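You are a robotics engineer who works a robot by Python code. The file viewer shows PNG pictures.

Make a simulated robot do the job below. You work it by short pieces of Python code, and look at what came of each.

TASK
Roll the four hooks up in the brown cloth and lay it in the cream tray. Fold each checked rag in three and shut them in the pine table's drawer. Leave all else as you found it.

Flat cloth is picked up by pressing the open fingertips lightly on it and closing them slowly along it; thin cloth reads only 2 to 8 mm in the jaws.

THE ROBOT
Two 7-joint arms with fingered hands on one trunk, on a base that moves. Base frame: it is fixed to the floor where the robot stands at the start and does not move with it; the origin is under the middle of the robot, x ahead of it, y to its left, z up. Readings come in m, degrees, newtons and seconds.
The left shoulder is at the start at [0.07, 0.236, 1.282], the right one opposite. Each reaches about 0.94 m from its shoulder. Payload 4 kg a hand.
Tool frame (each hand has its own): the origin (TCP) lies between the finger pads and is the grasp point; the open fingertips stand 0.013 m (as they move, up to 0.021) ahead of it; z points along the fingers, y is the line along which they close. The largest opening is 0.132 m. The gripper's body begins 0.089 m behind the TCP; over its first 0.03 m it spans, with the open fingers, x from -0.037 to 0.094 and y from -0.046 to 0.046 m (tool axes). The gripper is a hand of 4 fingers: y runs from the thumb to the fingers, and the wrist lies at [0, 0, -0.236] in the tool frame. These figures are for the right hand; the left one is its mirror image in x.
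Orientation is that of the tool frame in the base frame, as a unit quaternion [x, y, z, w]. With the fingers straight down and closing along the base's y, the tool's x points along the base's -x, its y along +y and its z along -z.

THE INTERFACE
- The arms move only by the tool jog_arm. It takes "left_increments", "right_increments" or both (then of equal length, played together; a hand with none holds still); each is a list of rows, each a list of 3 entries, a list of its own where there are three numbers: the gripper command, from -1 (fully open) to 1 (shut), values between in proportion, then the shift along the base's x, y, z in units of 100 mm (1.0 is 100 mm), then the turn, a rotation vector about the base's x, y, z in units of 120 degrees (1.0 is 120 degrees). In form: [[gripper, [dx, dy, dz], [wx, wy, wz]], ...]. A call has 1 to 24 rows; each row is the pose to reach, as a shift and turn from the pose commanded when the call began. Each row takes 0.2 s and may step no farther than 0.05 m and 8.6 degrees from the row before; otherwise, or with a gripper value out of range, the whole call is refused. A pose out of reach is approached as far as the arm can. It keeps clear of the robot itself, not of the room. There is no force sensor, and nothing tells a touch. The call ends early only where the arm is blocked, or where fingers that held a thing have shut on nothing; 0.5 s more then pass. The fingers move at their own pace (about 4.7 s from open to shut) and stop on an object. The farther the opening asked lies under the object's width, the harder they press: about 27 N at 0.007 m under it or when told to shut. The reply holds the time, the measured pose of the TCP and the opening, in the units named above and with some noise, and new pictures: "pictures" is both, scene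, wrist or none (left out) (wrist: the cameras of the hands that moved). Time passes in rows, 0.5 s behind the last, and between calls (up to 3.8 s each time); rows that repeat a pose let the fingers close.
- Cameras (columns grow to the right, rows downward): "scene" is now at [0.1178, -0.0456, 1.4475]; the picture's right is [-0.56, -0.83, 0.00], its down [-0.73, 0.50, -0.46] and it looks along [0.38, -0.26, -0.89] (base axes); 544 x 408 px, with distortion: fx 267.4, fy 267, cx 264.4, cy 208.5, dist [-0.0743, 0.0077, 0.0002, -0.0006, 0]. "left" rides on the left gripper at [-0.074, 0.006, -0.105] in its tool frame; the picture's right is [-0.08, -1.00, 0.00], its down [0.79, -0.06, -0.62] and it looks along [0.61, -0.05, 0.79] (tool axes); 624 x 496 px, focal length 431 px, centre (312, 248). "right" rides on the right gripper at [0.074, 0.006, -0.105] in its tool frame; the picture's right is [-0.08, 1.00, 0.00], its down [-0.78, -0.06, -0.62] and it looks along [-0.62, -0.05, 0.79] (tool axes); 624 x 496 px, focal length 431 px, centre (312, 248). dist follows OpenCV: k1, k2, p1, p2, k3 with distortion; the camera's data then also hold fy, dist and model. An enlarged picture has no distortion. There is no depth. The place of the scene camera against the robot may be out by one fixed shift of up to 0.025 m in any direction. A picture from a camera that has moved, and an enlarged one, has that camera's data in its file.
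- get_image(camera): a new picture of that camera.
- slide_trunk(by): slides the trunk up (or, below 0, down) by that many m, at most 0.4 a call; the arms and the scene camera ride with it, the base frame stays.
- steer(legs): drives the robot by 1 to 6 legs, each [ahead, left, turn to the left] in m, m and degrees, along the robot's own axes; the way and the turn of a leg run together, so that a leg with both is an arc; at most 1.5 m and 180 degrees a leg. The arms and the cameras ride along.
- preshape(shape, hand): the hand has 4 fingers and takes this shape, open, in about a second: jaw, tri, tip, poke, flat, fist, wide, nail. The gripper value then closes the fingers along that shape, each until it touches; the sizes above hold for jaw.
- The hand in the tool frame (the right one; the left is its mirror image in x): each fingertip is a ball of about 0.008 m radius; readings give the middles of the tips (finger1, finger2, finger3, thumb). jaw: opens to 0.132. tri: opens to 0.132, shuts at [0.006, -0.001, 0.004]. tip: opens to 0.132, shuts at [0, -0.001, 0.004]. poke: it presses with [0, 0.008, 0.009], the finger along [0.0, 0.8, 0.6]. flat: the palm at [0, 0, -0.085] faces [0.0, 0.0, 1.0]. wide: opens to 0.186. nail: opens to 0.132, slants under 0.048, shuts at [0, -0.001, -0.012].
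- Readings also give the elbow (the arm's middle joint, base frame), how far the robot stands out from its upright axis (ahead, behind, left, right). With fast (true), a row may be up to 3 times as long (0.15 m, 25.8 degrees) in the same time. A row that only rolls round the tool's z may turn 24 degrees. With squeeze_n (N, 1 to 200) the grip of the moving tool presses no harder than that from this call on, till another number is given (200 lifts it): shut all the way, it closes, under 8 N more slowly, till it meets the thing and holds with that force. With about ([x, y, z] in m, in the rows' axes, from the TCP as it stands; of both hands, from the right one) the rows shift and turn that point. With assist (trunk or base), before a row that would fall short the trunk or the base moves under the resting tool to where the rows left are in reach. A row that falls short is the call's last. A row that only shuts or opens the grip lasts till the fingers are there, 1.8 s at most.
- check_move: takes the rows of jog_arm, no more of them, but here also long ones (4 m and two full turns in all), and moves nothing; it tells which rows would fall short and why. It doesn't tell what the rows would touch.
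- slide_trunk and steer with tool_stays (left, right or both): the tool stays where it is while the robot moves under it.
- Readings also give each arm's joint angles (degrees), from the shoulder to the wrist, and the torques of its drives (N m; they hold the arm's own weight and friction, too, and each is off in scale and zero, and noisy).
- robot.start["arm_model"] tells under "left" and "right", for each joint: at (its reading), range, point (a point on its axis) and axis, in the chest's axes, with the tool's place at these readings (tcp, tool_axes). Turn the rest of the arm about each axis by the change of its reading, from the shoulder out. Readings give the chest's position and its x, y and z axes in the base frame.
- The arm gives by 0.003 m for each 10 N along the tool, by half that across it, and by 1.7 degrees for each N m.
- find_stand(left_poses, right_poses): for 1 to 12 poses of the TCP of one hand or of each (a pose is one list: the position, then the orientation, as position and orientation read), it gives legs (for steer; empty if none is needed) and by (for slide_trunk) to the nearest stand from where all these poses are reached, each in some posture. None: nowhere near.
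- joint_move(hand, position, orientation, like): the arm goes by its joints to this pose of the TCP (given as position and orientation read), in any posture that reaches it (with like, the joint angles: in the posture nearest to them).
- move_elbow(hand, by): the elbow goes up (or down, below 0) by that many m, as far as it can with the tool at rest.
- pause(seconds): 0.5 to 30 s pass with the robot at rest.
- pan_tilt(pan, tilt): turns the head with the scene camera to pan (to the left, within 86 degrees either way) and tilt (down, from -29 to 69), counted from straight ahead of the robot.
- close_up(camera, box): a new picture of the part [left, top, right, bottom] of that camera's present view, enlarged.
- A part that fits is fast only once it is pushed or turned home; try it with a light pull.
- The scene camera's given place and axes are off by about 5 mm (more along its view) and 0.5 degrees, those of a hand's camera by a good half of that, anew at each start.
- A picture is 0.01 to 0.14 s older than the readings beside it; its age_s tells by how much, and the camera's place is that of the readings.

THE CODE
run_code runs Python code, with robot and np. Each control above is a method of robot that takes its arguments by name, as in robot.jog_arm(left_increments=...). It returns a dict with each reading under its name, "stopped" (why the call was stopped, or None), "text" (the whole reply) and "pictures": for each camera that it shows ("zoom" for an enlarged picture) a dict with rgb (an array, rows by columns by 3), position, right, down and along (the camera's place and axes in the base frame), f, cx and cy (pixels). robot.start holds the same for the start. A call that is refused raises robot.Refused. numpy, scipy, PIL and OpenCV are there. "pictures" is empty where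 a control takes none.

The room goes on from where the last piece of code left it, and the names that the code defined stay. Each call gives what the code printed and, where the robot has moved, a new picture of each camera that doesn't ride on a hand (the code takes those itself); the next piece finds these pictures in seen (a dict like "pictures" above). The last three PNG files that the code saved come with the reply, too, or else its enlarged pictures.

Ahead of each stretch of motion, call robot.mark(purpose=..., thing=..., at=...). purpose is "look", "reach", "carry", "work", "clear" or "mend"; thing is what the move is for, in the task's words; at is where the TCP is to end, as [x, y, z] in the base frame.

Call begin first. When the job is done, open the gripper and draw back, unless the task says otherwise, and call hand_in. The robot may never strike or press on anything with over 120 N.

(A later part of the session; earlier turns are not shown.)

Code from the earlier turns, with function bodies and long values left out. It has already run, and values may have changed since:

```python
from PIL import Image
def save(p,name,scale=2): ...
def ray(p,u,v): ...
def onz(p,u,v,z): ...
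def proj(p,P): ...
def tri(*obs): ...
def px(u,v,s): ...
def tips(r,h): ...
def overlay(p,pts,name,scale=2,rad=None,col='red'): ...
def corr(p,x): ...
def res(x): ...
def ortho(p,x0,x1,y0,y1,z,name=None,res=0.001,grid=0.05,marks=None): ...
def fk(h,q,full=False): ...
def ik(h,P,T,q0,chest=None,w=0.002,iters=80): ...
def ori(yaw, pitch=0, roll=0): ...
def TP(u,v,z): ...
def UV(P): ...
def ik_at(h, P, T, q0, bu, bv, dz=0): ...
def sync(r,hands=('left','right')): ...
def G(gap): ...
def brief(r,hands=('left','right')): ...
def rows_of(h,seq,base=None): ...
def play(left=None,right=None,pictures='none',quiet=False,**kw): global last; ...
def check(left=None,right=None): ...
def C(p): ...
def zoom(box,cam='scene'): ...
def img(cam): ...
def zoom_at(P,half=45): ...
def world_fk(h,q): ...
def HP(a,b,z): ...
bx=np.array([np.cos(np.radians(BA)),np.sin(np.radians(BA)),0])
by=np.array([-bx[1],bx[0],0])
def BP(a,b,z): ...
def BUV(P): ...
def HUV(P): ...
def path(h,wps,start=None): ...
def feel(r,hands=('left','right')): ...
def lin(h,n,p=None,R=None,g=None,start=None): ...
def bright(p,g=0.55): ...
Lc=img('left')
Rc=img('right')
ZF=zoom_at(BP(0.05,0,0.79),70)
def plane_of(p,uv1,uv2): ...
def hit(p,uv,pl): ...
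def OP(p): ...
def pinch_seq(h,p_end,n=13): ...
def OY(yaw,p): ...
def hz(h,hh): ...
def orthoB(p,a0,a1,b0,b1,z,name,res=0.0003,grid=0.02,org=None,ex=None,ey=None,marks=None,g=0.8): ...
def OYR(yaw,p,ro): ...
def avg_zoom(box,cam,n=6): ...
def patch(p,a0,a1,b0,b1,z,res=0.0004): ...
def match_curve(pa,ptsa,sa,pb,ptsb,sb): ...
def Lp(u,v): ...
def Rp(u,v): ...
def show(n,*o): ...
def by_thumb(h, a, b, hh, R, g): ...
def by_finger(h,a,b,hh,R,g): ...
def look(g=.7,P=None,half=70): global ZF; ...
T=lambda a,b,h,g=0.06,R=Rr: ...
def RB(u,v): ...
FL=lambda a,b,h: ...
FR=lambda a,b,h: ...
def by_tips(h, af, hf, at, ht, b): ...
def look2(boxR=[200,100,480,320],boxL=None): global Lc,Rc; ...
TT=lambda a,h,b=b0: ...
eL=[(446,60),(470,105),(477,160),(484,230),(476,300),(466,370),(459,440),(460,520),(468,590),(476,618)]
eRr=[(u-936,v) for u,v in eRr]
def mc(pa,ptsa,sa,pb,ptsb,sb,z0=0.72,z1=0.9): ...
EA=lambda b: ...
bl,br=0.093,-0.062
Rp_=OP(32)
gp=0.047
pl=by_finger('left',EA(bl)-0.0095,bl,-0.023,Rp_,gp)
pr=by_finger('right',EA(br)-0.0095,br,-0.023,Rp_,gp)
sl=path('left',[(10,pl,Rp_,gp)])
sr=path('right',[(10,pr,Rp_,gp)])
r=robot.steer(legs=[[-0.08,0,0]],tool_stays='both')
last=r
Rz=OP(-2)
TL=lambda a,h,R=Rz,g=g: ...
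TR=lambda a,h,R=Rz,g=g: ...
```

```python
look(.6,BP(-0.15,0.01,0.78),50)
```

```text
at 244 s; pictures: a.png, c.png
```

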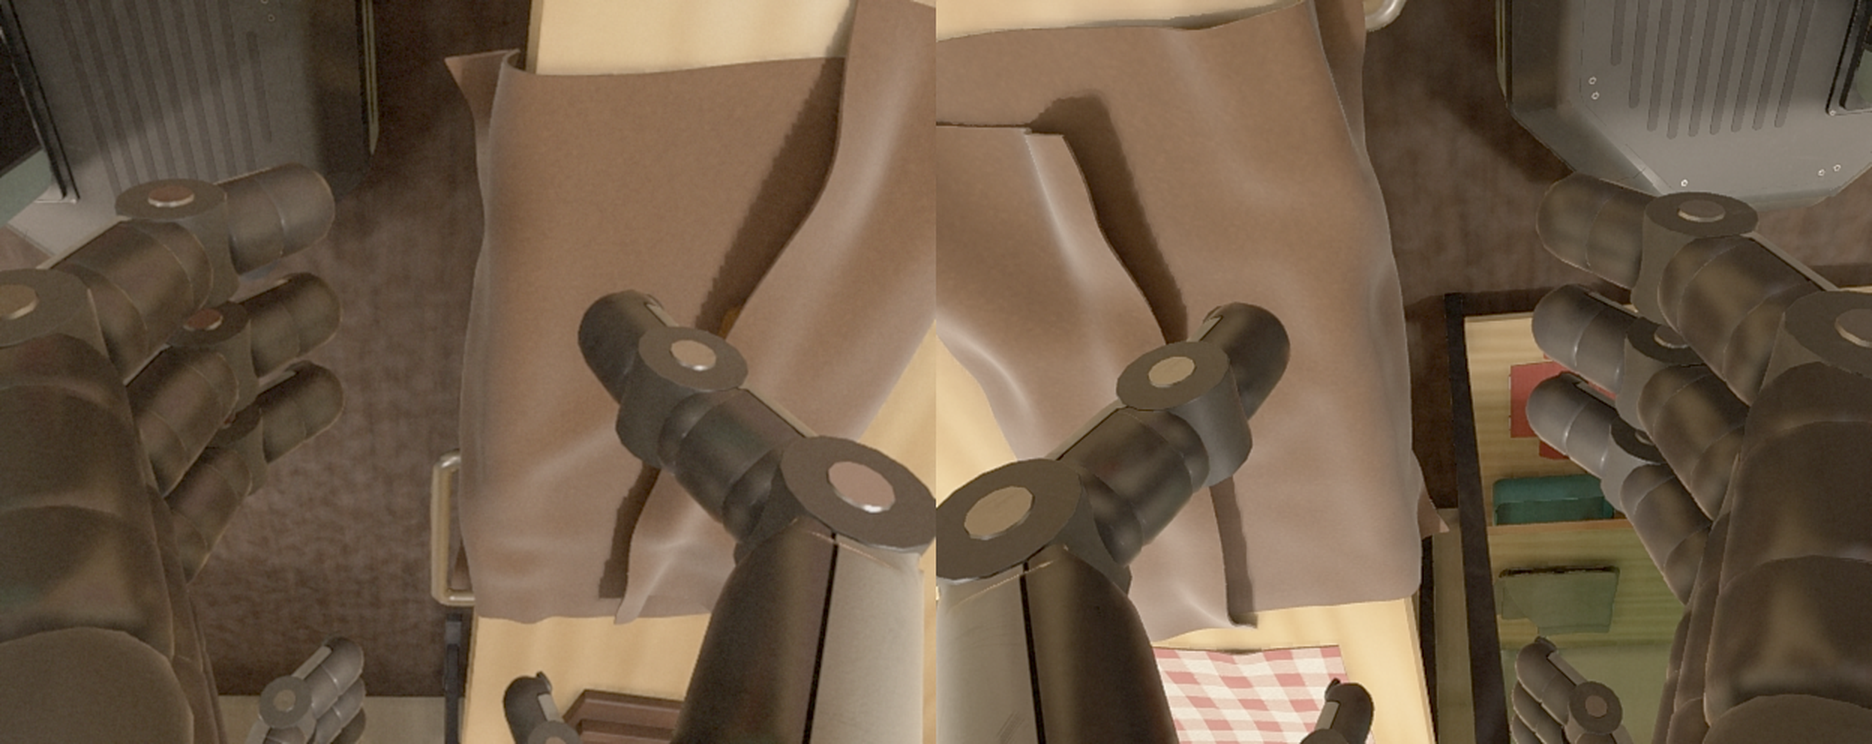

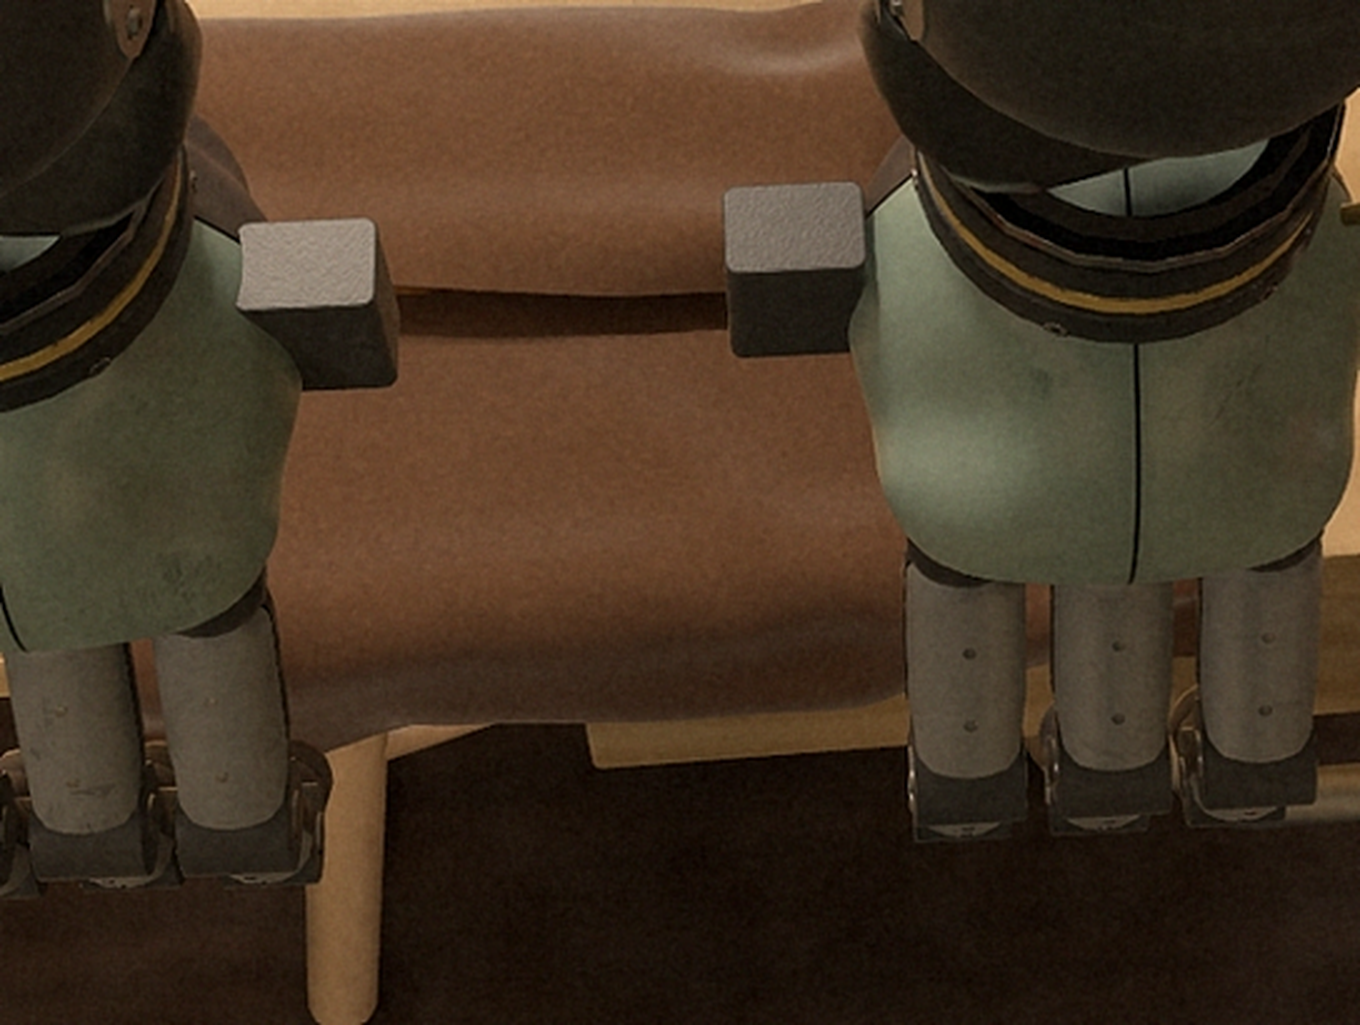

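```python
eS2=[(290,757),(350,742),(410,725),(520,723),(620,722),(740,714),(850,707),(903,695),(1035,667),(1185,655)]
for nm,c,e in(('L',Lc,[(u-2,v-1) for u,v in eL]),('R',Rc,eRr)):
    for o in mc(ZF,eS2,2.5,c,e,1.5): print(nm,np.round(BUV(o[0])*1000-[0,0,783],0),o[1])
o,d=ray(ZF,*px(1345,556,2.5));print('table top edge',np.round(BUV(onz(ZF,*px(1345,556,2.5),0.784))*1000))
for uv in [(1345,715),(620,768),(10,700)]:
    o,d=ray(ZF,*px(*uv,2.5));b_=BUV(onz(ZF,*px(*uv,2.5),0.75))[1];s=((BP(EA(b_),0,0)-o)@bx)/(d@bx);print(uv,np.round(BUV(o+s*d)*1000-[0,0,783]))
```

```text
L [-185.   91.  -36.] 0.0001
L [-182.   79.  -36.] 0.0001
L [-182.   66.  -28.] 0.0001
L [-183.   44.  -29.] 0.0001
L [-184.   24.  -29.] 0.0001
L [-185.   -1.  -25.] 0.0
L [-184.  -23.  -27.] 0.0001
L [-183.  -34.  -23.] 0.0001
L [-181.  -60.  -18.] 0.0002
L [-177.  -91.  -25.] 0.0001
R [-196.   86.   -2.] 0.0001
R [-187.   78.  -23.] 0.0001
R [-187.   65.  -14.] 0.0001
R [-185.   44.  -23.] 0.0001
R [-186.   23.  -23.] 0.0001
R [-186.   -1.  -21.] 0.0
R [-185.  -23.  -22.] 0.0001
R [-185.  -34.  -17.] 0.0
R [-185.  -60.   -6.] 0.0
R [-182.  -90.  -12.] 0.0001
table top edge [-168. -123.  784.]
(1345, 715) [-167. -133.  -98.]
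(620, 768) [-172.   27.  -93.]
(10, 700) [-176.  145.  -18.]
at 244 s; pictures: none, as the robot has not moved
```

```python
Rp_=OP(35);gp=0.047
FRr=lambda d,h,R=Rp_,g=gp:by_finger('right',EA(br)-d,br,h,R,g)
FLl=lambda d,h,R=Rp_,g=gp:by_finger('left',EA(bl)-d,bl,h,R,g)
sl=path('left',[(4,TL(-0.149,0.022),Rz,gp),(3,TL(-0.149,0.0072),Rz,gp)])
sl+=[sl[-1]];sl+=lin('left',4,TL(-0.131,0.0072),start=sl[-1])
sr=path('right',[(8,FRr(0.03,0.0),Rp_,gp),(4,FRr(0.026,-0.026),Rp_,gp)])
check(left=sl,right=sr)
r=play(left=sl,right=sr,squeeze_n=10)
look(.6)
```

```text
every row is in reach
left fingertips at the last pose, as now bent (base frame): [[0.399, 0.122, 0.79], [0.397, 0.099, 0.79], [0.394, 0.076, 0.79], [0.463, 0.091, 0.788]]
right fingertips at the last pose, as now bent (base frame): [[0.377, -0.077, 0.757], [0.38, -0.055, 0.757], [0.383, -0.032, 0.757], [0.433, -0.061, 0.797]]
NOTE ["left joints allow a turn about the tool's z of: [170.0, -180.0]", "right joints allow a turn about the tool's z of: [120.0, -230.0]"]
l uvz [0.4187 0.1369 0.7932] err [ 0.3  0.6 -0.2] gap 0.0478 q [88, 23, -122, 112, -60, -12, -6]
r uvz [ 0.4067 -0.0183  0.781 ] err [0.2 0.1 0.3] gap 0.047 q [84, -14, -140, 118, -78, -51, 55]
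at 247 s; pictures: scene, a.png
```

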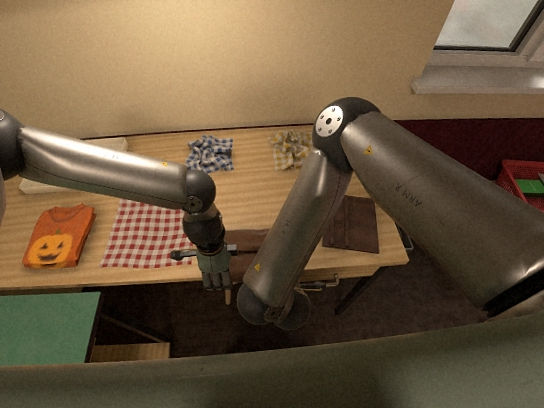

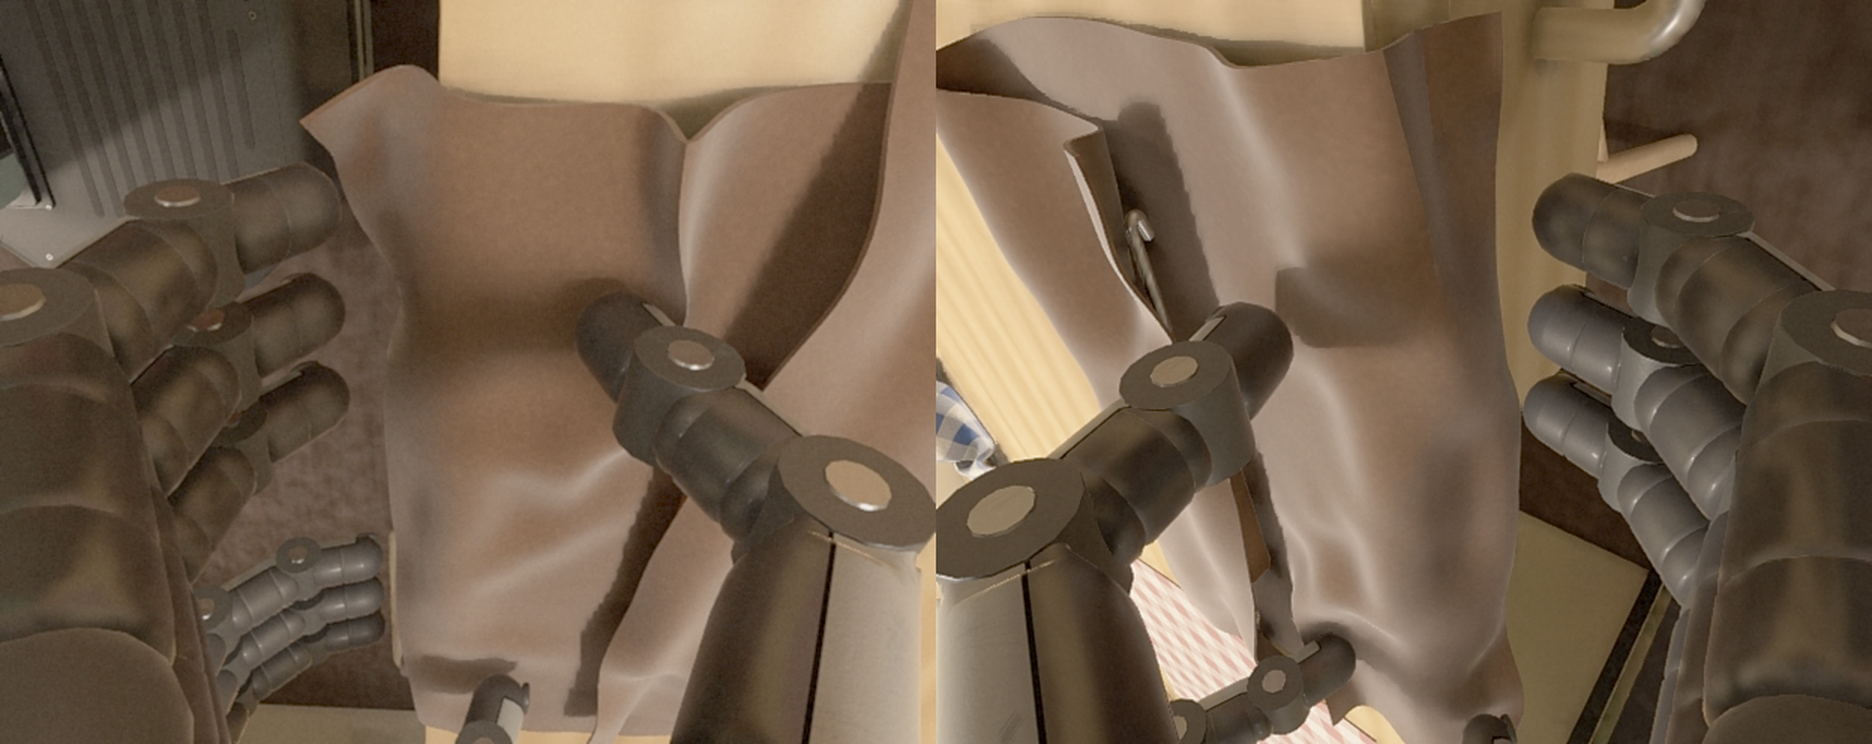

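```python
def on_a(c,u,v,a,s=1.5):
    o,d=ray(c,*px(u,v,s));t=((BP(a,0,0)-o)@bx)/(d@bx);return np.round(BUV(o+t*d)*1000-[0,0,783])
def on_b(c,u,v,b,s=1.5):
    o,d=ray(c,*px(u,v,s));t=((BP(0,b,0)-o)@by)/(d@by);return np.round(BUV(o+t*d)*1000-[0,0,783])
for uv in [(1502,15),(1496,180),(1500,280),(1510,380),(1520,480),(1505,620)]:
    print('R edge',uv,[on_a(Rc,uv[0]-936,uv[1],a).tolist() for a in(-0.18,-0.185)])
print('R table corner',[np.round(BUV(onz(Rc,*px(1364-936,20,1.5),z))*1000).tolist() for z in(0.783,0.786)])
print('L table corner',[np.round(BUV(onz(Lc,*px(440,30,1.5),z))*1000).tolist() for z in(0.779,0.782)])
eL2=[(300,122),(335,165),(345,200),(380,250),(400,300),(390,350),(385,420),(388,500),(395,600),(405,690)]
eR2=[(1502,15),(1496,180),(1500,280),(1510,380),(1520,480),(1510,560),(1505,620),(1515,660),(1525,720)];eR2=[(u-936,v) for u,v in eR2]
for o in mc(Lc,eL2,1.5,Rc,eR2,1.5): print(np.round(BUV(o[0])*1000-[0,0,783],0),o[1])
for h in('left','right'): print([np.round(BUV(t)*1000-[0,0,783],1) for t in tips(last,h)])
```

```text
R edge (1502, 15) [[-180.0, -115.0, -27.0], [-185.0, -117.0, -17.0]]
R edge (1496, 180) [[-180.0, -87.0, -26.0], [-185.0, -91.0, -16.0]]
R edge (1500, 280) [[-180.0, -64.0, -28.0], [-185.0, -70.0, -19.0]]
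R edge (1510, 380) [[-180.0, -31.0, -35.0], [-185.0, -40.0, -25.0]]
R edge (1520, 480) [[-180.0, 16.0, -44.0], [-185.0, 2.0, -33.0]]
R edge (1505, 620) [[-180.0, 86.0, -38.0], [-185.0, 66.0, -28.0]]
R table corner [[-172.0, -119.0, 783.0], [-174.0, -120.0, 786.0]]
L table corner [[-173.0, 147.0, 779.0], [-173.0, 147.0, 782.0]]
[-200.  122.  -24.] 0.0038
[-196.  114.  -24.] 0.0001
[-195.  106.  -24.] 0.0001
[-188.   91.  -30.] 0.0
[-183.   75.  -33.] 0.0001
[-185.   61.  -28.] 0.0001
[-186.   37.  -26.] 0.0
[-186.   -4.  -31.] 0.0
[-183.  -56.  -26.] 0.0
[-180. -117.  -22.] 0.0028
[array([-196.7,  116.5,    6.6]), array([-196.8,   93.7,    5.4]), array([-197.1,   71.2,    6.4]), array([-131.6,   93.3,    5.5])]
[array([-195. ,  -84.8,  -25.1]), array([-194.8,  -61. ,  -25.4]), array([-195.1,  -38.6,  -25.2]), array([-142.2,  -61.5,   14.4])]
at 247 s; pictures: none, as the robot has not moved
```

```python
sl=lin('left',3,None);sl+=lin('left',4,TL(-0.120,0.0070),start=sl[-1])
sr=lin('right',3,by_thumb('right',-0.142,br,0.0072,Rp_,0.057),Rp_,0.057)
sr+=lin('right',4,by_thumb('right',-0.131,br,0.0070,Rp_,0.057),start=sr[-1])
r=play(left=sl,right=sr,squeeze_n=10)
look(.6)
for h in('left','right'): print([np.round(BUV(t)*1000-[0,0,783],1) for t in tips(last,h)])
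```

```text
NOTE ["left joints allow a turn about the tool's z of: [170.0, -180.0]", "right joints allow a turn about the tool's z of: [120.0, -220.0]"]
l uvz [0.4296 0.1362 0.793 ] err [ 0.1  0.2 -0.2] gap 0.0478 q [88, 23, -122, 110, -60, -11, -7]
r uvz [ 0.4151 -0.0184  0.7741] err [ 0.1  0.3 -0.2] gap 0.0563 q [84, -12, -141, 116, -75, -52, 51]
[array([-185.9,  116. ,    6.4]), array([-186. ,   93.2,    5.2]), array([-186.2,   70.7,    6.2]), array([-120.6,   92.3,    6.5])]
[array([-190. ,  -85. ,  -34.2]), array([-189.3,  -61.1,  -34.8]), array([-191.5,  -39.3,  -34.1]), array([-130.8,  -61.9,    9.9])]
at 249 s; pictures: scene, a.png
```

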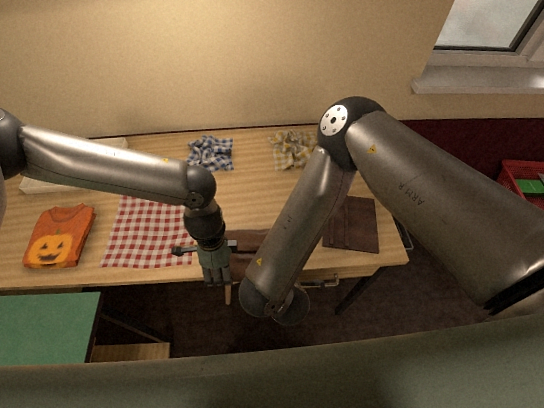

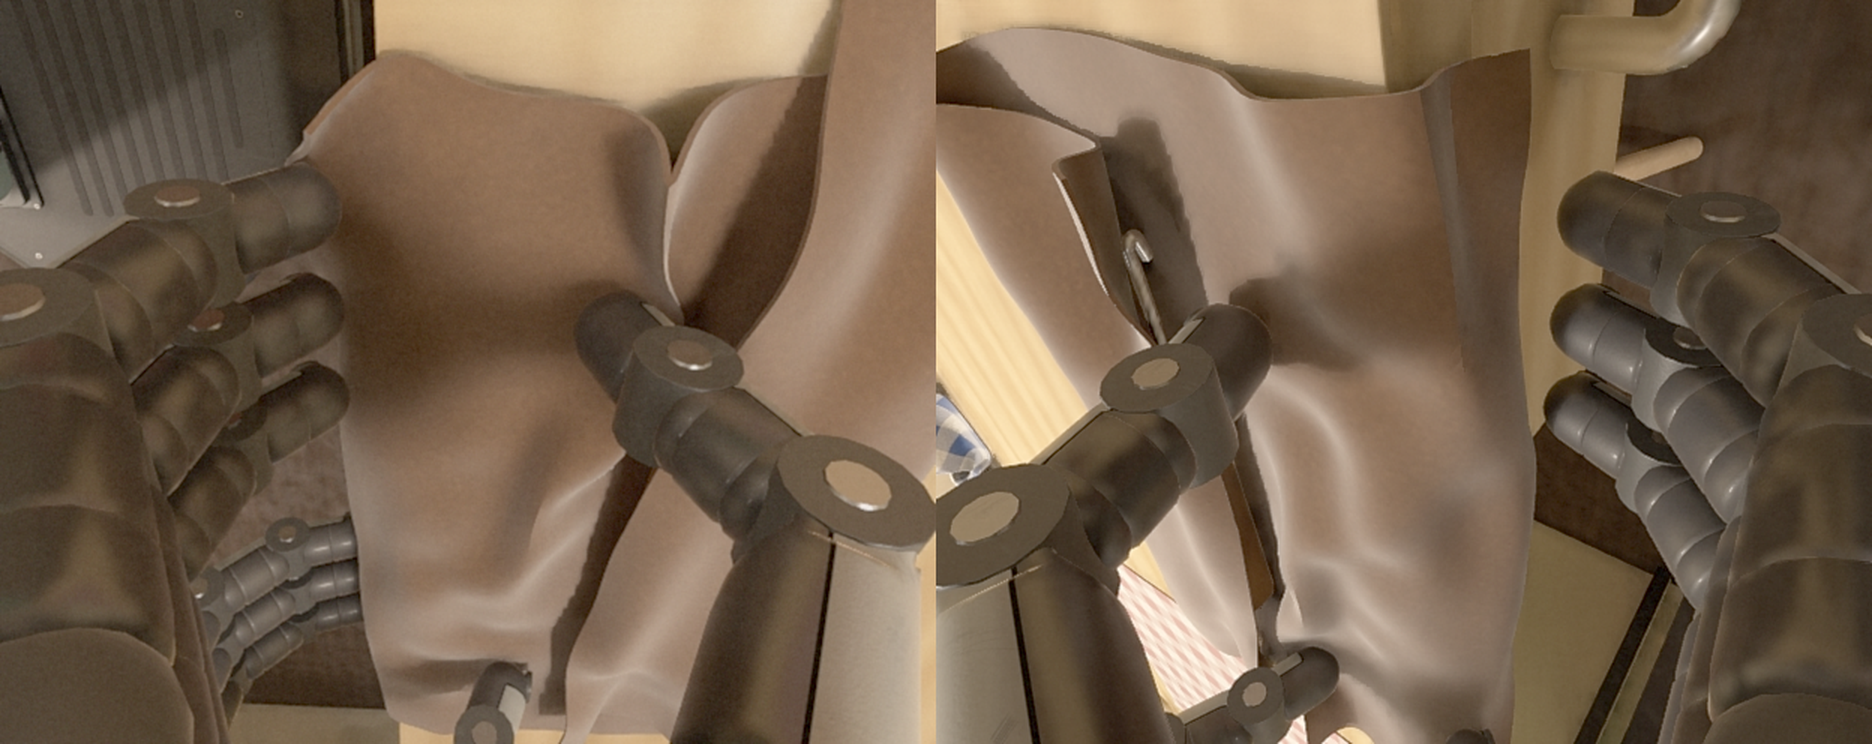

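```python
eL2=[(285,162),(340,250),(340,350),(340,420),(345,470),(356,550),(362,620),(385,700)]
eR2=[(1530,50),(1526,180),(1521,280),(1530,400),(1536,480),(1528,580),(1516,660),(1513,735)];eR2=[(u-936,v) for u,v in eR2]
for o in mc(Lc,eL2,1.5,Rc,eR2,1.5): print(np.round(BUV(o[0])*1000-[0,0,783],0),o[1])
sr=lin('right',3,by_thumb('right',-0.143,br,0.0075,Rp_,0.057),Rp_,0.057)
sr+=lin('right',2,by_thumb('right',-0.143,br,0.0040,Rp_,0.057),start=sr[-1])
sr+=lin('right',4,by_thumb('right',-0.131,br,0.0040,Rp_,0.057),start=sr[-1])
ws=[(3,0,0.062),(3,12,0.072),(3,24,0.068),(3,31,0.064)]
sl=path('left',[(n,by_thumb('left',-0.121,bl,0.0068,OP(p),g_),OP(p),g_) for n,p,g_ in ws])
check(left=sl,right=sr)
```

```text
[-191.  114.  -21.] 0.004
[-186.   92.  -26.] 0.0001
[-186.   64.  -23.] 0.0001
[-188.   38.  -23.] 0.0001
[-187.   15.  -25.] 0.0001
[-186.  -28.  -27.] 0.0001
[-184.  -66.  -22.] 0.0
[-179. -115.  -17.] 0.0055
every row is in reach
left fingertips at the last pose, as now bent (base frame): [[0.414, 0.12, 0.749], [0.411, 0.097, 0.749], [0.408, 0.074, 0.749], [0.466, 0.09, 0.785]]
right fingertips at the last pose, as now bent (base frame): [[0.383, -0.078, 0.746], [0.386, -0.055, 0.746], [0.389, -0.033, 0.746], [0.445, -0.063, 0.79]]
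at 249 s; pictures: scene
```

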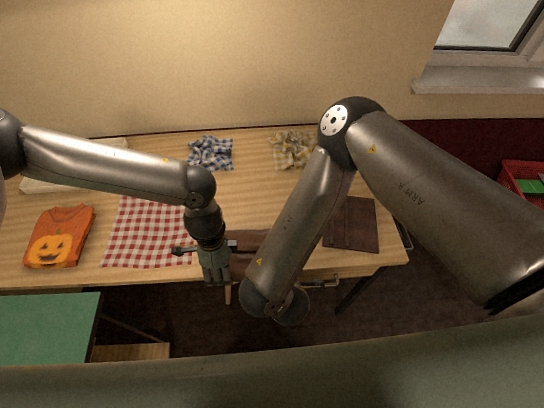

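```python
ws=[(3,0,0.062,0.0068),(3,12,0.072,0.0063),(3,24,0.068,0.0057),(3,31,0.064,0.0053)]
sl=path('left',[(n,by_thumb('left',-0.121,bl,hh,OP(p),g_),OP(p),g_) for n,p,g_,hh in ws])
r=play(left=sl,right=sr,squeeze_n=10)
look(.6)
for h in('left','right'): print([np.round(BUV(t)*1000-[0,0,783],1) for t in tips(last,h)])
```

```text
NOTE ["left joints allow a turn about the tool's z of: [30.0, -360.0]", "right joints allow a turn about the tool's z of: [130.0, -220.0]"]
l uvz [0.4251 0.1363 0.7683] err [-0.   0.2 -0.3] gap 0.0643 q [76, 19, -128, 121, -64, -63, 9]
r uvz [ 0.4152 -0.0185  0.7717] err [0.2 0.2 0.4] gap 0.0565 q [83, -11, -140, 116, -76, -53, 50]
[array([-190.7,  115.9,  -39.5]), array([-190.2,   93.5,  -40. ]), array([-190.2,   70.7,  -39.3]), array([-120.9,   93.5,    3.5])]
[array([-189.9,  -85.2,  -36.5]), array([-189.2,  -61.3,  -37.2]), array([-191.4,  -39.5,  -36.5]), array([-130.6,  -61.9,    7.5])]
at 252 s; pictures: scene, a.png
```

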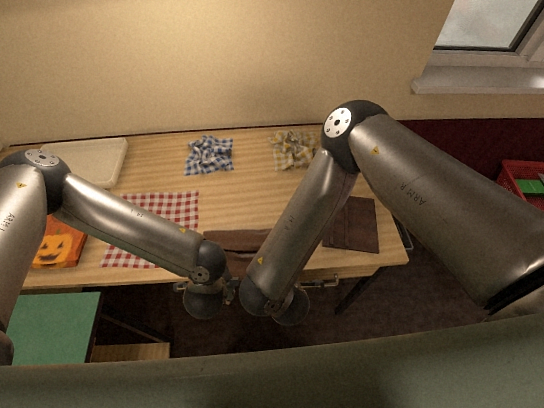

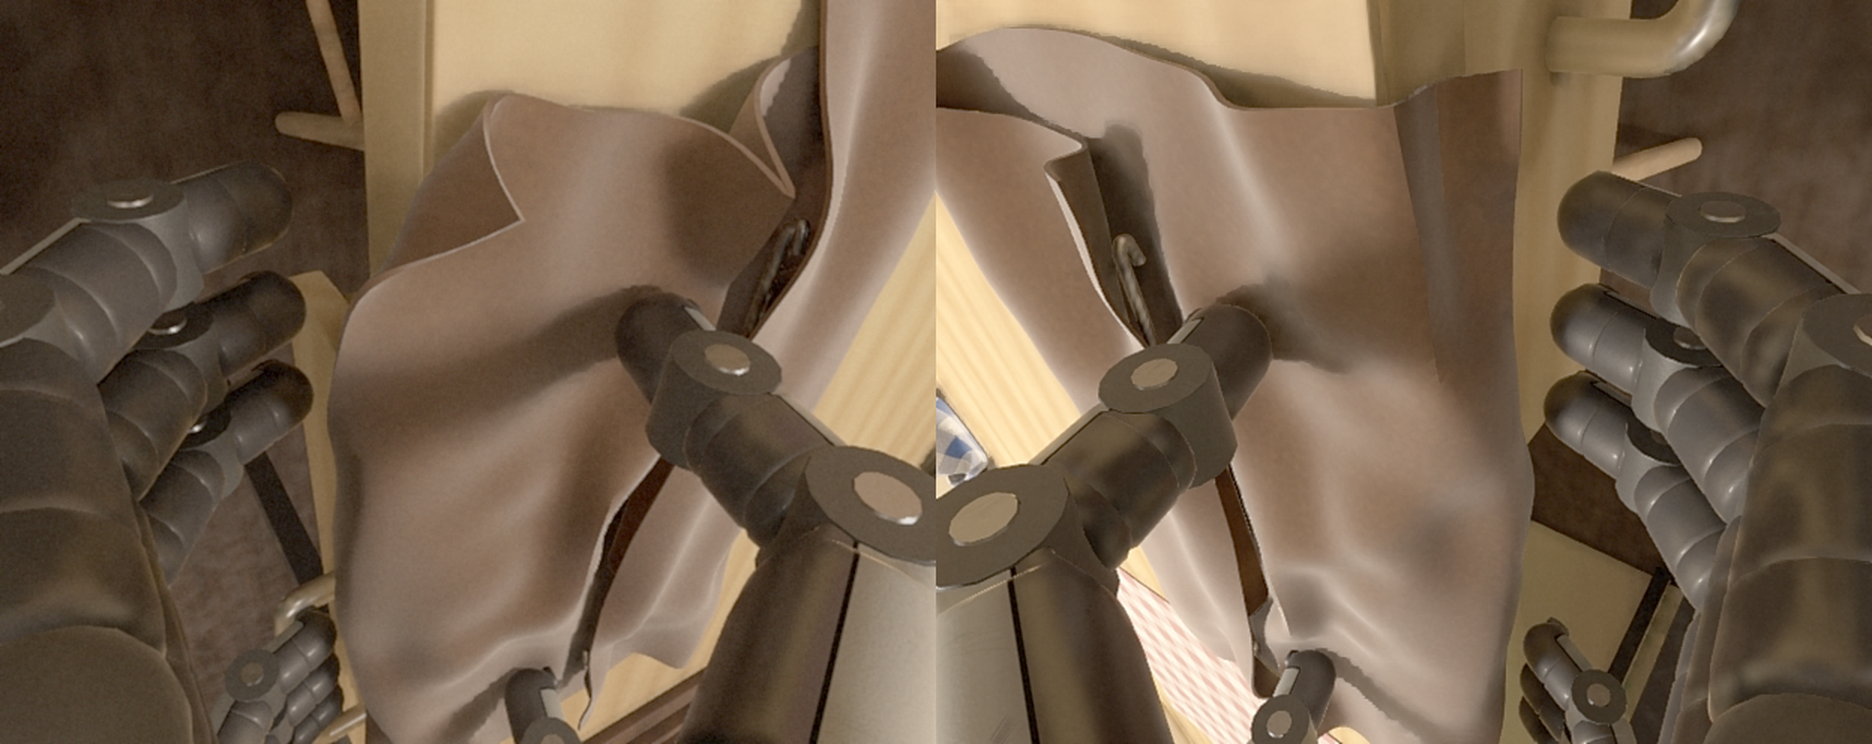

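```python
eL2=[(524,220),(450,250),(390,275),(355,305),(336,360),(329,410),(334,470),(334,530),(335,590),(343,650),(366,720)]
eR2=[(1522,70),(1516,180),(1513,280),(1521,400),(1533,480),(1526,560),(1512,640),(1503,700),(1500,742)];eR2=[(u-936,v) for u,v in eR2]
for o in mc(Lc,eL2[4:],1.5,Rc,eR2,1.5): print(np.round(BUV(o[0])*1000-[0,0,783],0),o[1])
for uv in eL2[:6]: print('L',uv,[on_a(Lc,*uv,a).tolist() for a in(-0.18,-0.19)])
for uv in eR2[:5]: print('R',uv,[on_a(Rc,*uv,a).tolist() for a in(-0.18,-0.185)])
print('R table corner',[np.round(BUV(onz(Rc,*px(1372-936,40,1.5),z))*1000).tolist() for z in(0.779,0.783)])
print('L table corner',[np.round(BUV(onz(Lc,*px(433,40,1.5),z))*1000).tolist() for z in(0.777,0.781)])
print('R drawer/top bottom',on_a(Rc,1466-936,30,-0.171),'L bottom',on_a(Lc,360,30,-0.174))
z1=zoom([180,40,440,300],'left');z2=zoom([200,20,460,280],'right')
Image.fromarray(np.concatenate([bright(z1,.6)['rgb'],bright(z2,.6)['rgb']],1)).resize((1872,744),Image.LANCZOS).save('b.png')
```

```text
[-182.   90.  -24.] 0.0006
[-181.   70.  -32.] 0.0
[-171.   17.  -63.] 0.0001
[-176.    5.  -50.] 0.0
[-181.   -8.  -39.] 0.0
[-183.  -28.  -30.] 0.0
[-173. -106.  -39.] 0.0004
L (524, 220) [[-180.0, 142.0, 26.0], [-190.0, 149.0, 39.0]]
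L (450, 250) [[-180.0, 132.0, 13.0], [-190.0, 142.0, 29.0]]
L (390, 275) [[-180.0, 120.0, -4.0], [-190.0, 133.0, 17.0]]
L (355, 305) [[-180.0, 106.0, -18.0], [-190.0, 123.0, 7.0]]
L (336, 360) [[-180.0, 86.0, -29.0], [-190.0, 109.0, -1.0]]
L (329, 410) [[-180.0, 67.0, -36.0], [-190.0, 95.0, -6.0]]
R (586, 70) [[-180.0, -109.0, -27.0], [-185.0, -112.0, -17.0]]
R (580, 180) [[-180.0, -92.0, -26.0], [-185.0, -96.0, -16.0]]
R (577, 280) [[-180.0, -72.0, -26.0], [-185.0, -78.0, -16.0]]
R (585, 400) [[-180.0, -37.0, -33.0], [-185.0, -47.0, -22.0]]
R (597, 480) [[-180.0, 0.0, -43.0], [-185.0, -14.0, -31.0]]
R table corner [[-169.0, -118.0, 779.0], [-172.0, -119.0, 783.0]]
L table corner [[-173.0, 151.0, 777.0], [-175.0, 152.0, 781.0]]
R drawer/top bottom [-171. -115.  -25.] L bottom [-174.  148.  -27.]
at 252 s; pictures: b.png
```

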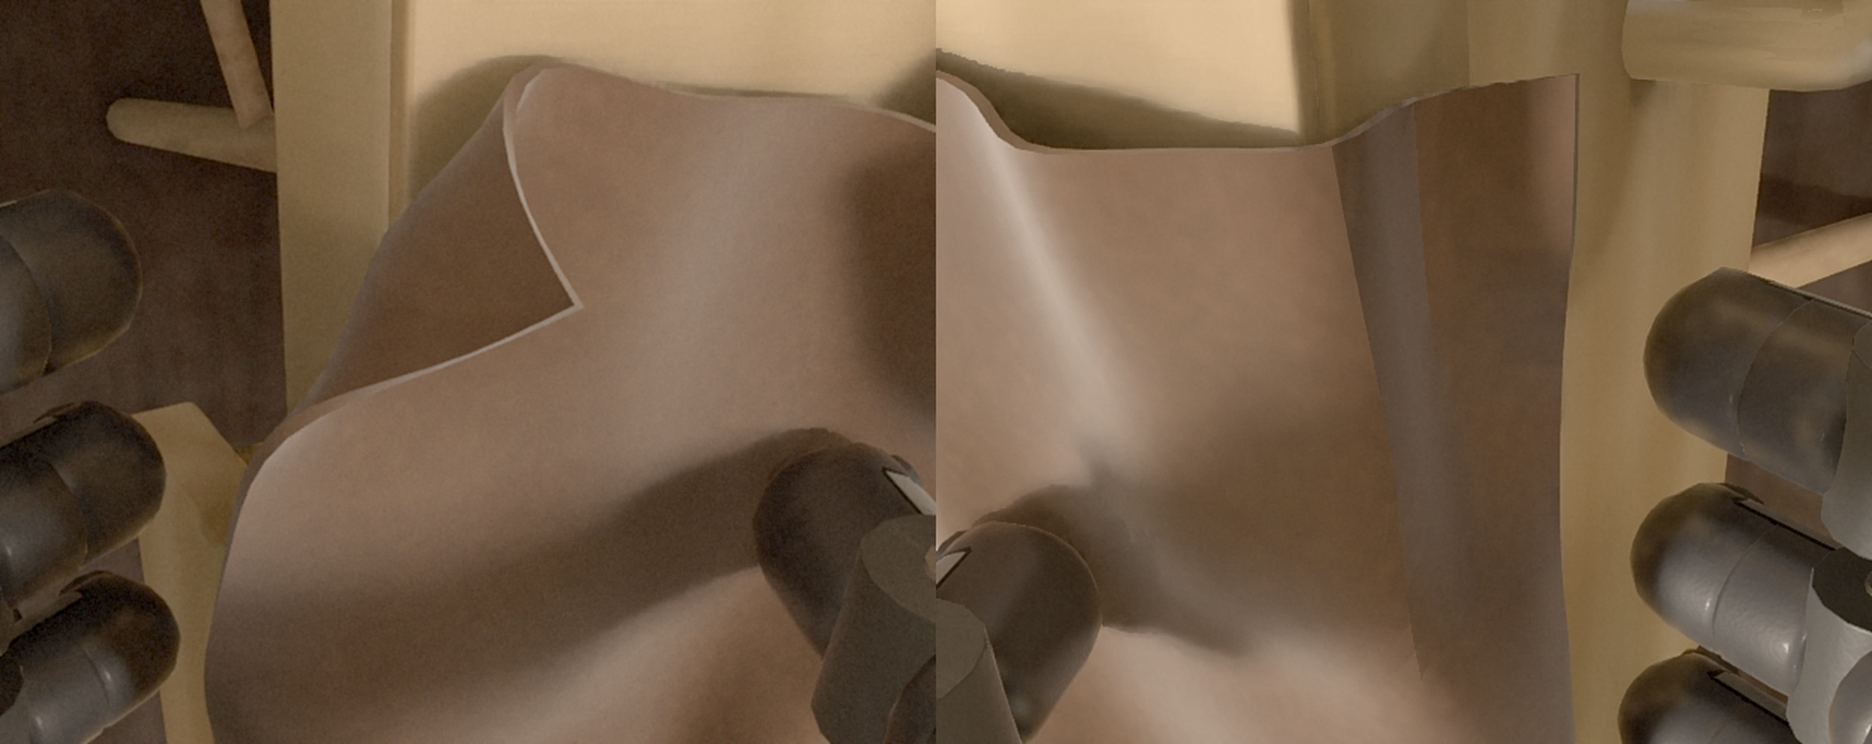

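```python
robot.mark(purpose='reach',thing='near edge of the brown cloth',at=BP(-0.165,bl,0.795).tolist())
def seq(h,b,L):
    return path(h,[(n,)+by_tips(h,af/1e3,hf/1e3,at/1e3,ht/1e3,b) for n,af,hf,at,ht in L])
sr=seq('right',br,[(1,-190,-39,-131,5),(3,-183,-39,-124,5),(3,-181,-30,-124,5.5),(3,-181.5,-18,-124,6),(3,-183,-7,-124,7)])
sl=seq('left',bl,[(4,-188,-38,-121,3.5),(3,-184.5,-31,-121,3.7),(3,-184.5,-18,-121,4.2),(3,-184.5,-7,-121,4.8)])
r=play(left=sl,right=sr,squeeze_n=10)
look(.6)
for h in('left','right'): print([np.round(BUV(t)*1000-[0,0,783],1) for t in tips(last,h)])
```

```text
NOTE ["left joints allow a turn about the tool's z of: [180.0, -180.0]", "right joints allow a turn about the tool's z of: [170.0, -190.0]"]
l uvz [0.4295 0.136  0.7862] err [-0.1 -0.   0.4] gap 0.045 q [84, 24, -120, 116, -62, -28, -4]
r uvz [ 0.4245 -0.0189  0.7888] err [0.2 0.1 2. ] gap 0.043 q [88, 10, -126, 114, -59, -27, 12]
[array([-184. ,  115.7,   -6.6]), array([-183.3,   93.7,   -6.2]), array([-184.1,   69.6,   -6.4]), array([-121.5,   93.2,    3.8])]
[array([-182.5,  -84.8,   -5.6]), array([-181.9,  -61.9,   -5. ]), array([-182.4,  -39.7,   -4.9]), array([-123. ,  -61.7,    9.2])]
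at 255 s; pictures: scene, a.png
```

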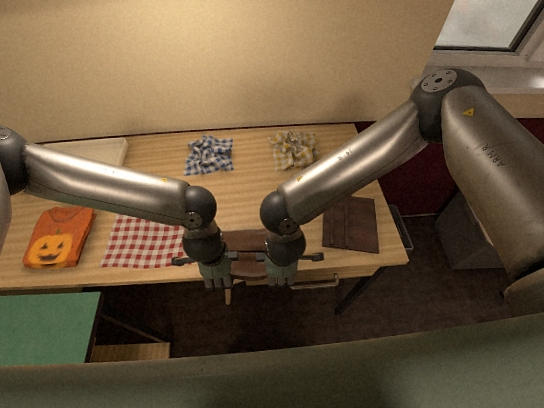

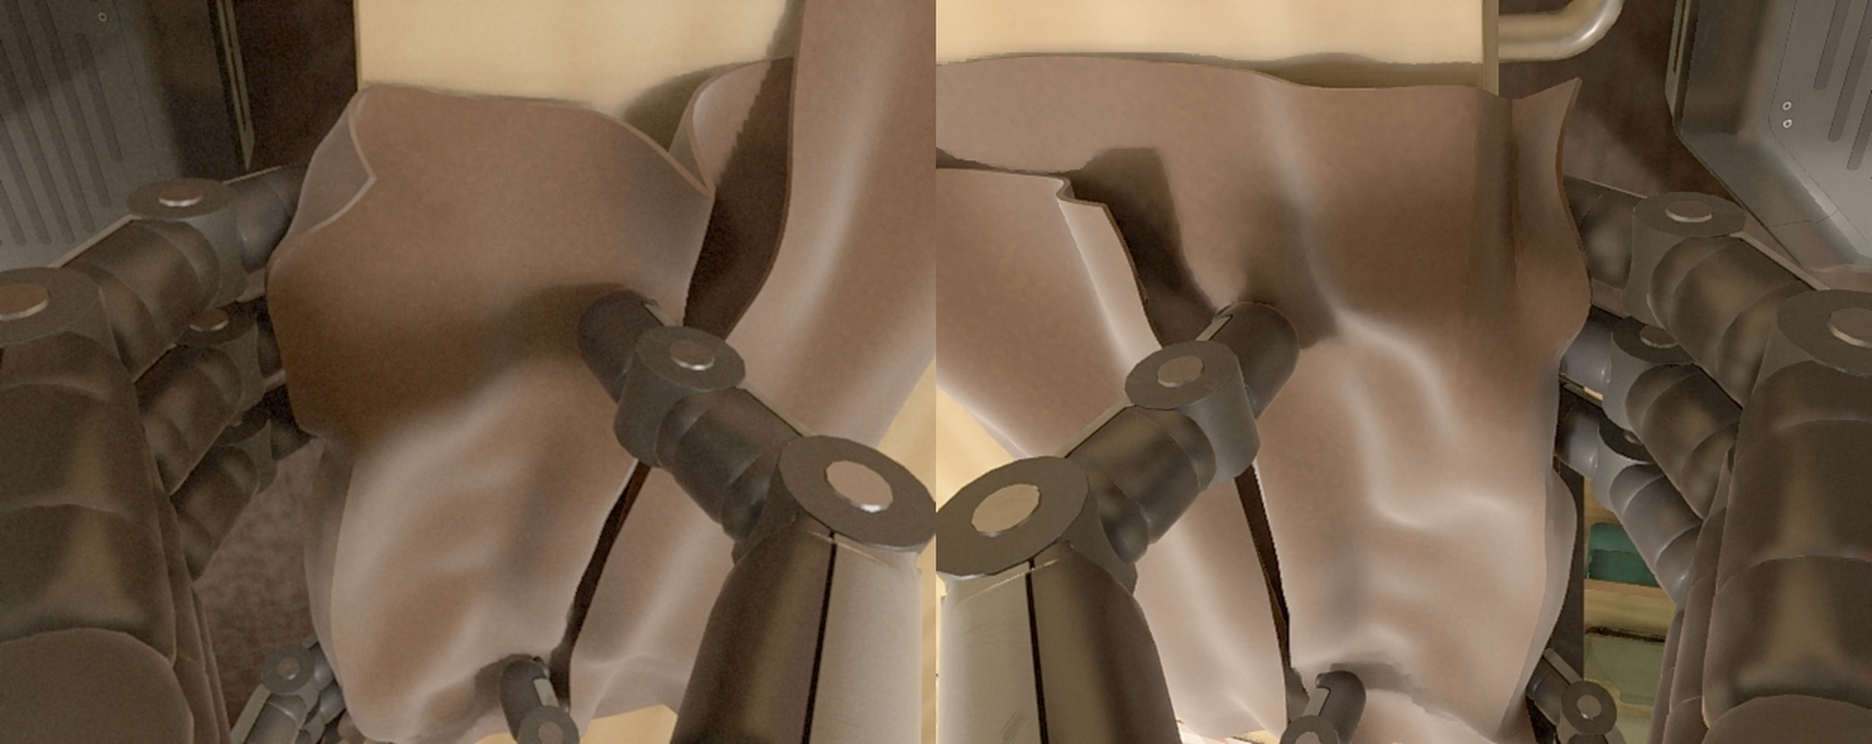

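```python
sl=path('left',[(3,)+by_tips('left',-0.183,0.004,-0.124,0.009,bl),(4,)+by_tips('left',-0.178,0.007,-0.140,0.009,bl)])
br2=-0.074
sr=path('right',[(3,)+by_tips('right',-0.182,0.006,-0.126,0.012,br-0.007),(4,)+by_tips('right',-0.176,0.010,-0.140,0.012,br2)])
r=play(left=sl,right=sr,squeeze_n=10)
look(.6)
for h in('left','right'): print([np.round(BUV(t)*1000-[0,0,783],1) for t in tips(last,h)])
```

```text
NOTE ["left joints allow a turn about the tool's z of: [170.0, -180.0]", "right joints allow a turn about the tool's z of: [170.0, -180.0]"]
l uvz [0.4238 0.1361 0.7955] err [-0.1 -0.   0.5] gap 0.0238 q [85, 25, -118, 113, -64, -16, -7]
r uvz [ 0.4207 -0.0309  0.798 ] err [ 0.4 -0.1 -0. ] gap 0.022 q [90, 15, -123, 111, -59, -12, 4]
[array([-179.3,  115.9,    7.5]), array([-180.3,   92.6,    6.4]), array([-179.9,   70.1,    7.4]), array([-137.9,   93. ,    8.2])]
[array([-175.7,  -97.6,   12.1]), array([-173.9,  -74.6,   10.3]), array([-174. ,  -50.5,   10.9]), array([-145.4,  -74. ,   14.9])]
at 257 s; pictures: scene, a.png
```

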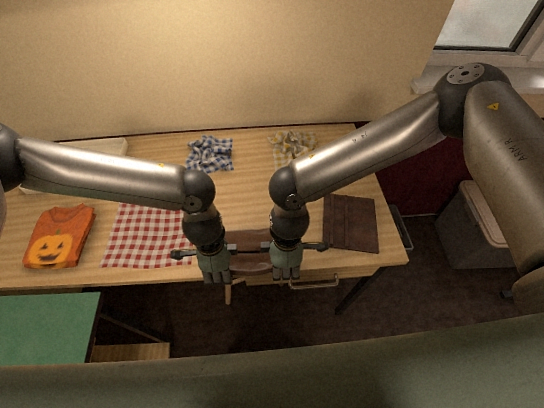

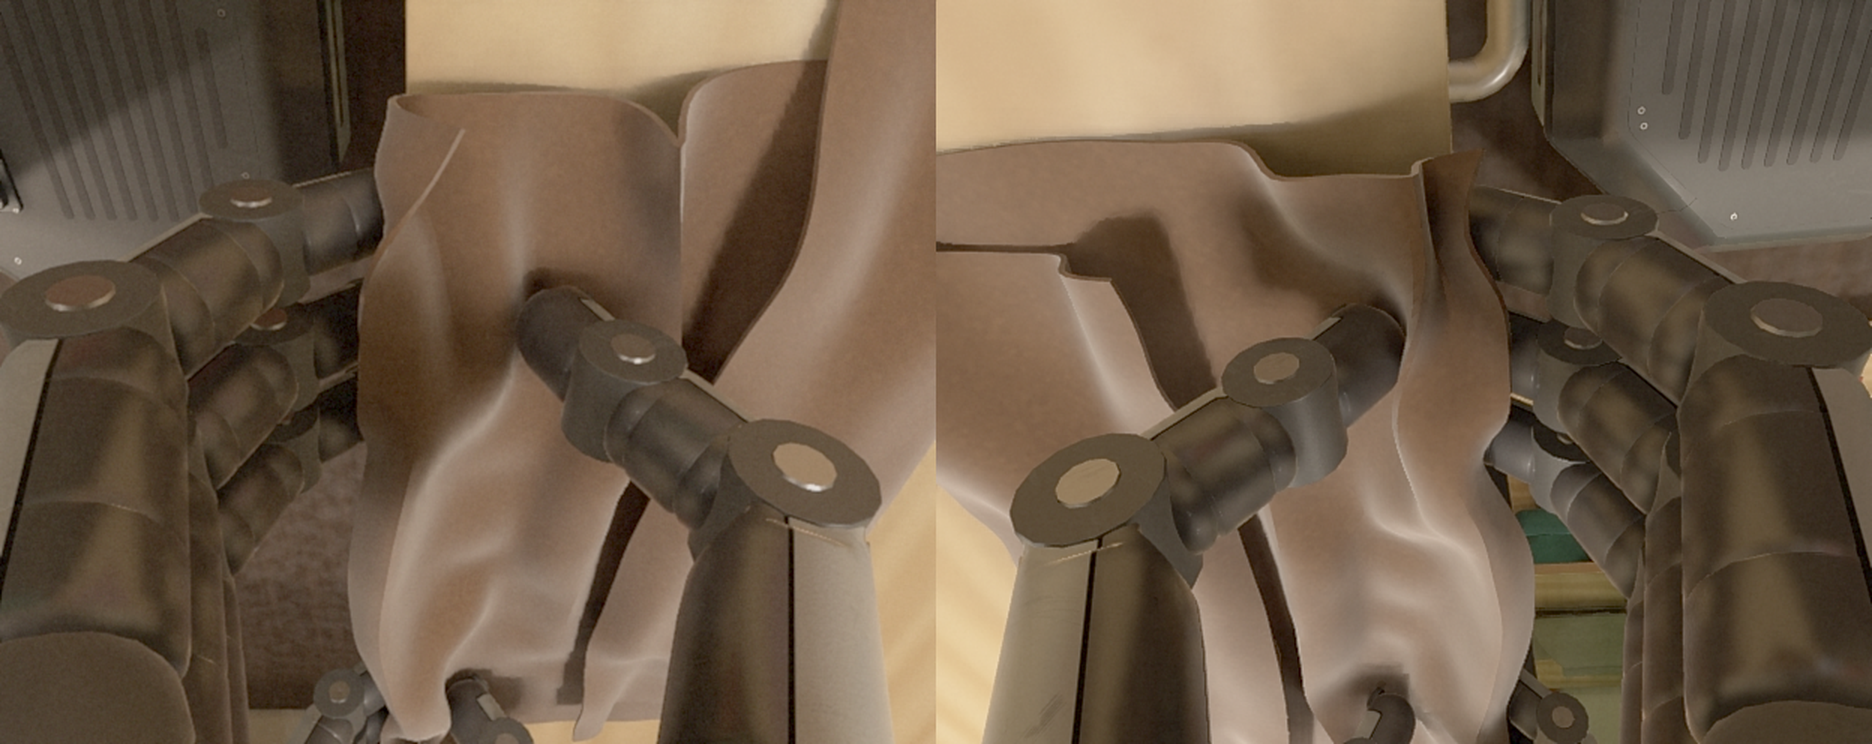

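```python
sl=lin('left',9,BP(-0.163,bl,hz('left',0.0078)),OP(-4),0.0);sl+=[sl[-1]]
sr=lin('right',9,BP(-0.161,br2,hz('right',0.0078)),OP(-4),0.0);sr+=[sr[-1]]
r=play(left=sl,right=sr,squeeze_n=10)
feel(r);look(.6)
```

```text
NOTE ["left joints allow a turn about the tool's z of: [170.0, -180.0]", "right joints allow a turn about the tool's z of: [180.0, -180.0]"]
l uvz [0.4204 0.1365 0.793 ] err [0.  0.2 0.2] gap 0.0003 q [84, 25, -117, 110, -64, -11, -9]
r uvz [ 0.4177 -0.0302  0.7968] err [ 0.1  0.6 -0.5] gap 0.004 q [89, 16, -122, 108, -59, -7, 2]
l tq [17.0, 0.85, 7.48, 2.28, -0.29, -0.11, -0.13] tips [[3.4, 3.1], [11.7, 5.9], [3.4, 2.9], [-4.3, 0.9]]
r tq [20.49, 0.01, 7.32, 0.56, -0.11, 0.07, -0.02] tips [[5.8, 3.6], [12.2, 4.4], [5.7, 3.9], [-5.4, 1.1]]
at 261 s; pictures: scene, a.png
```

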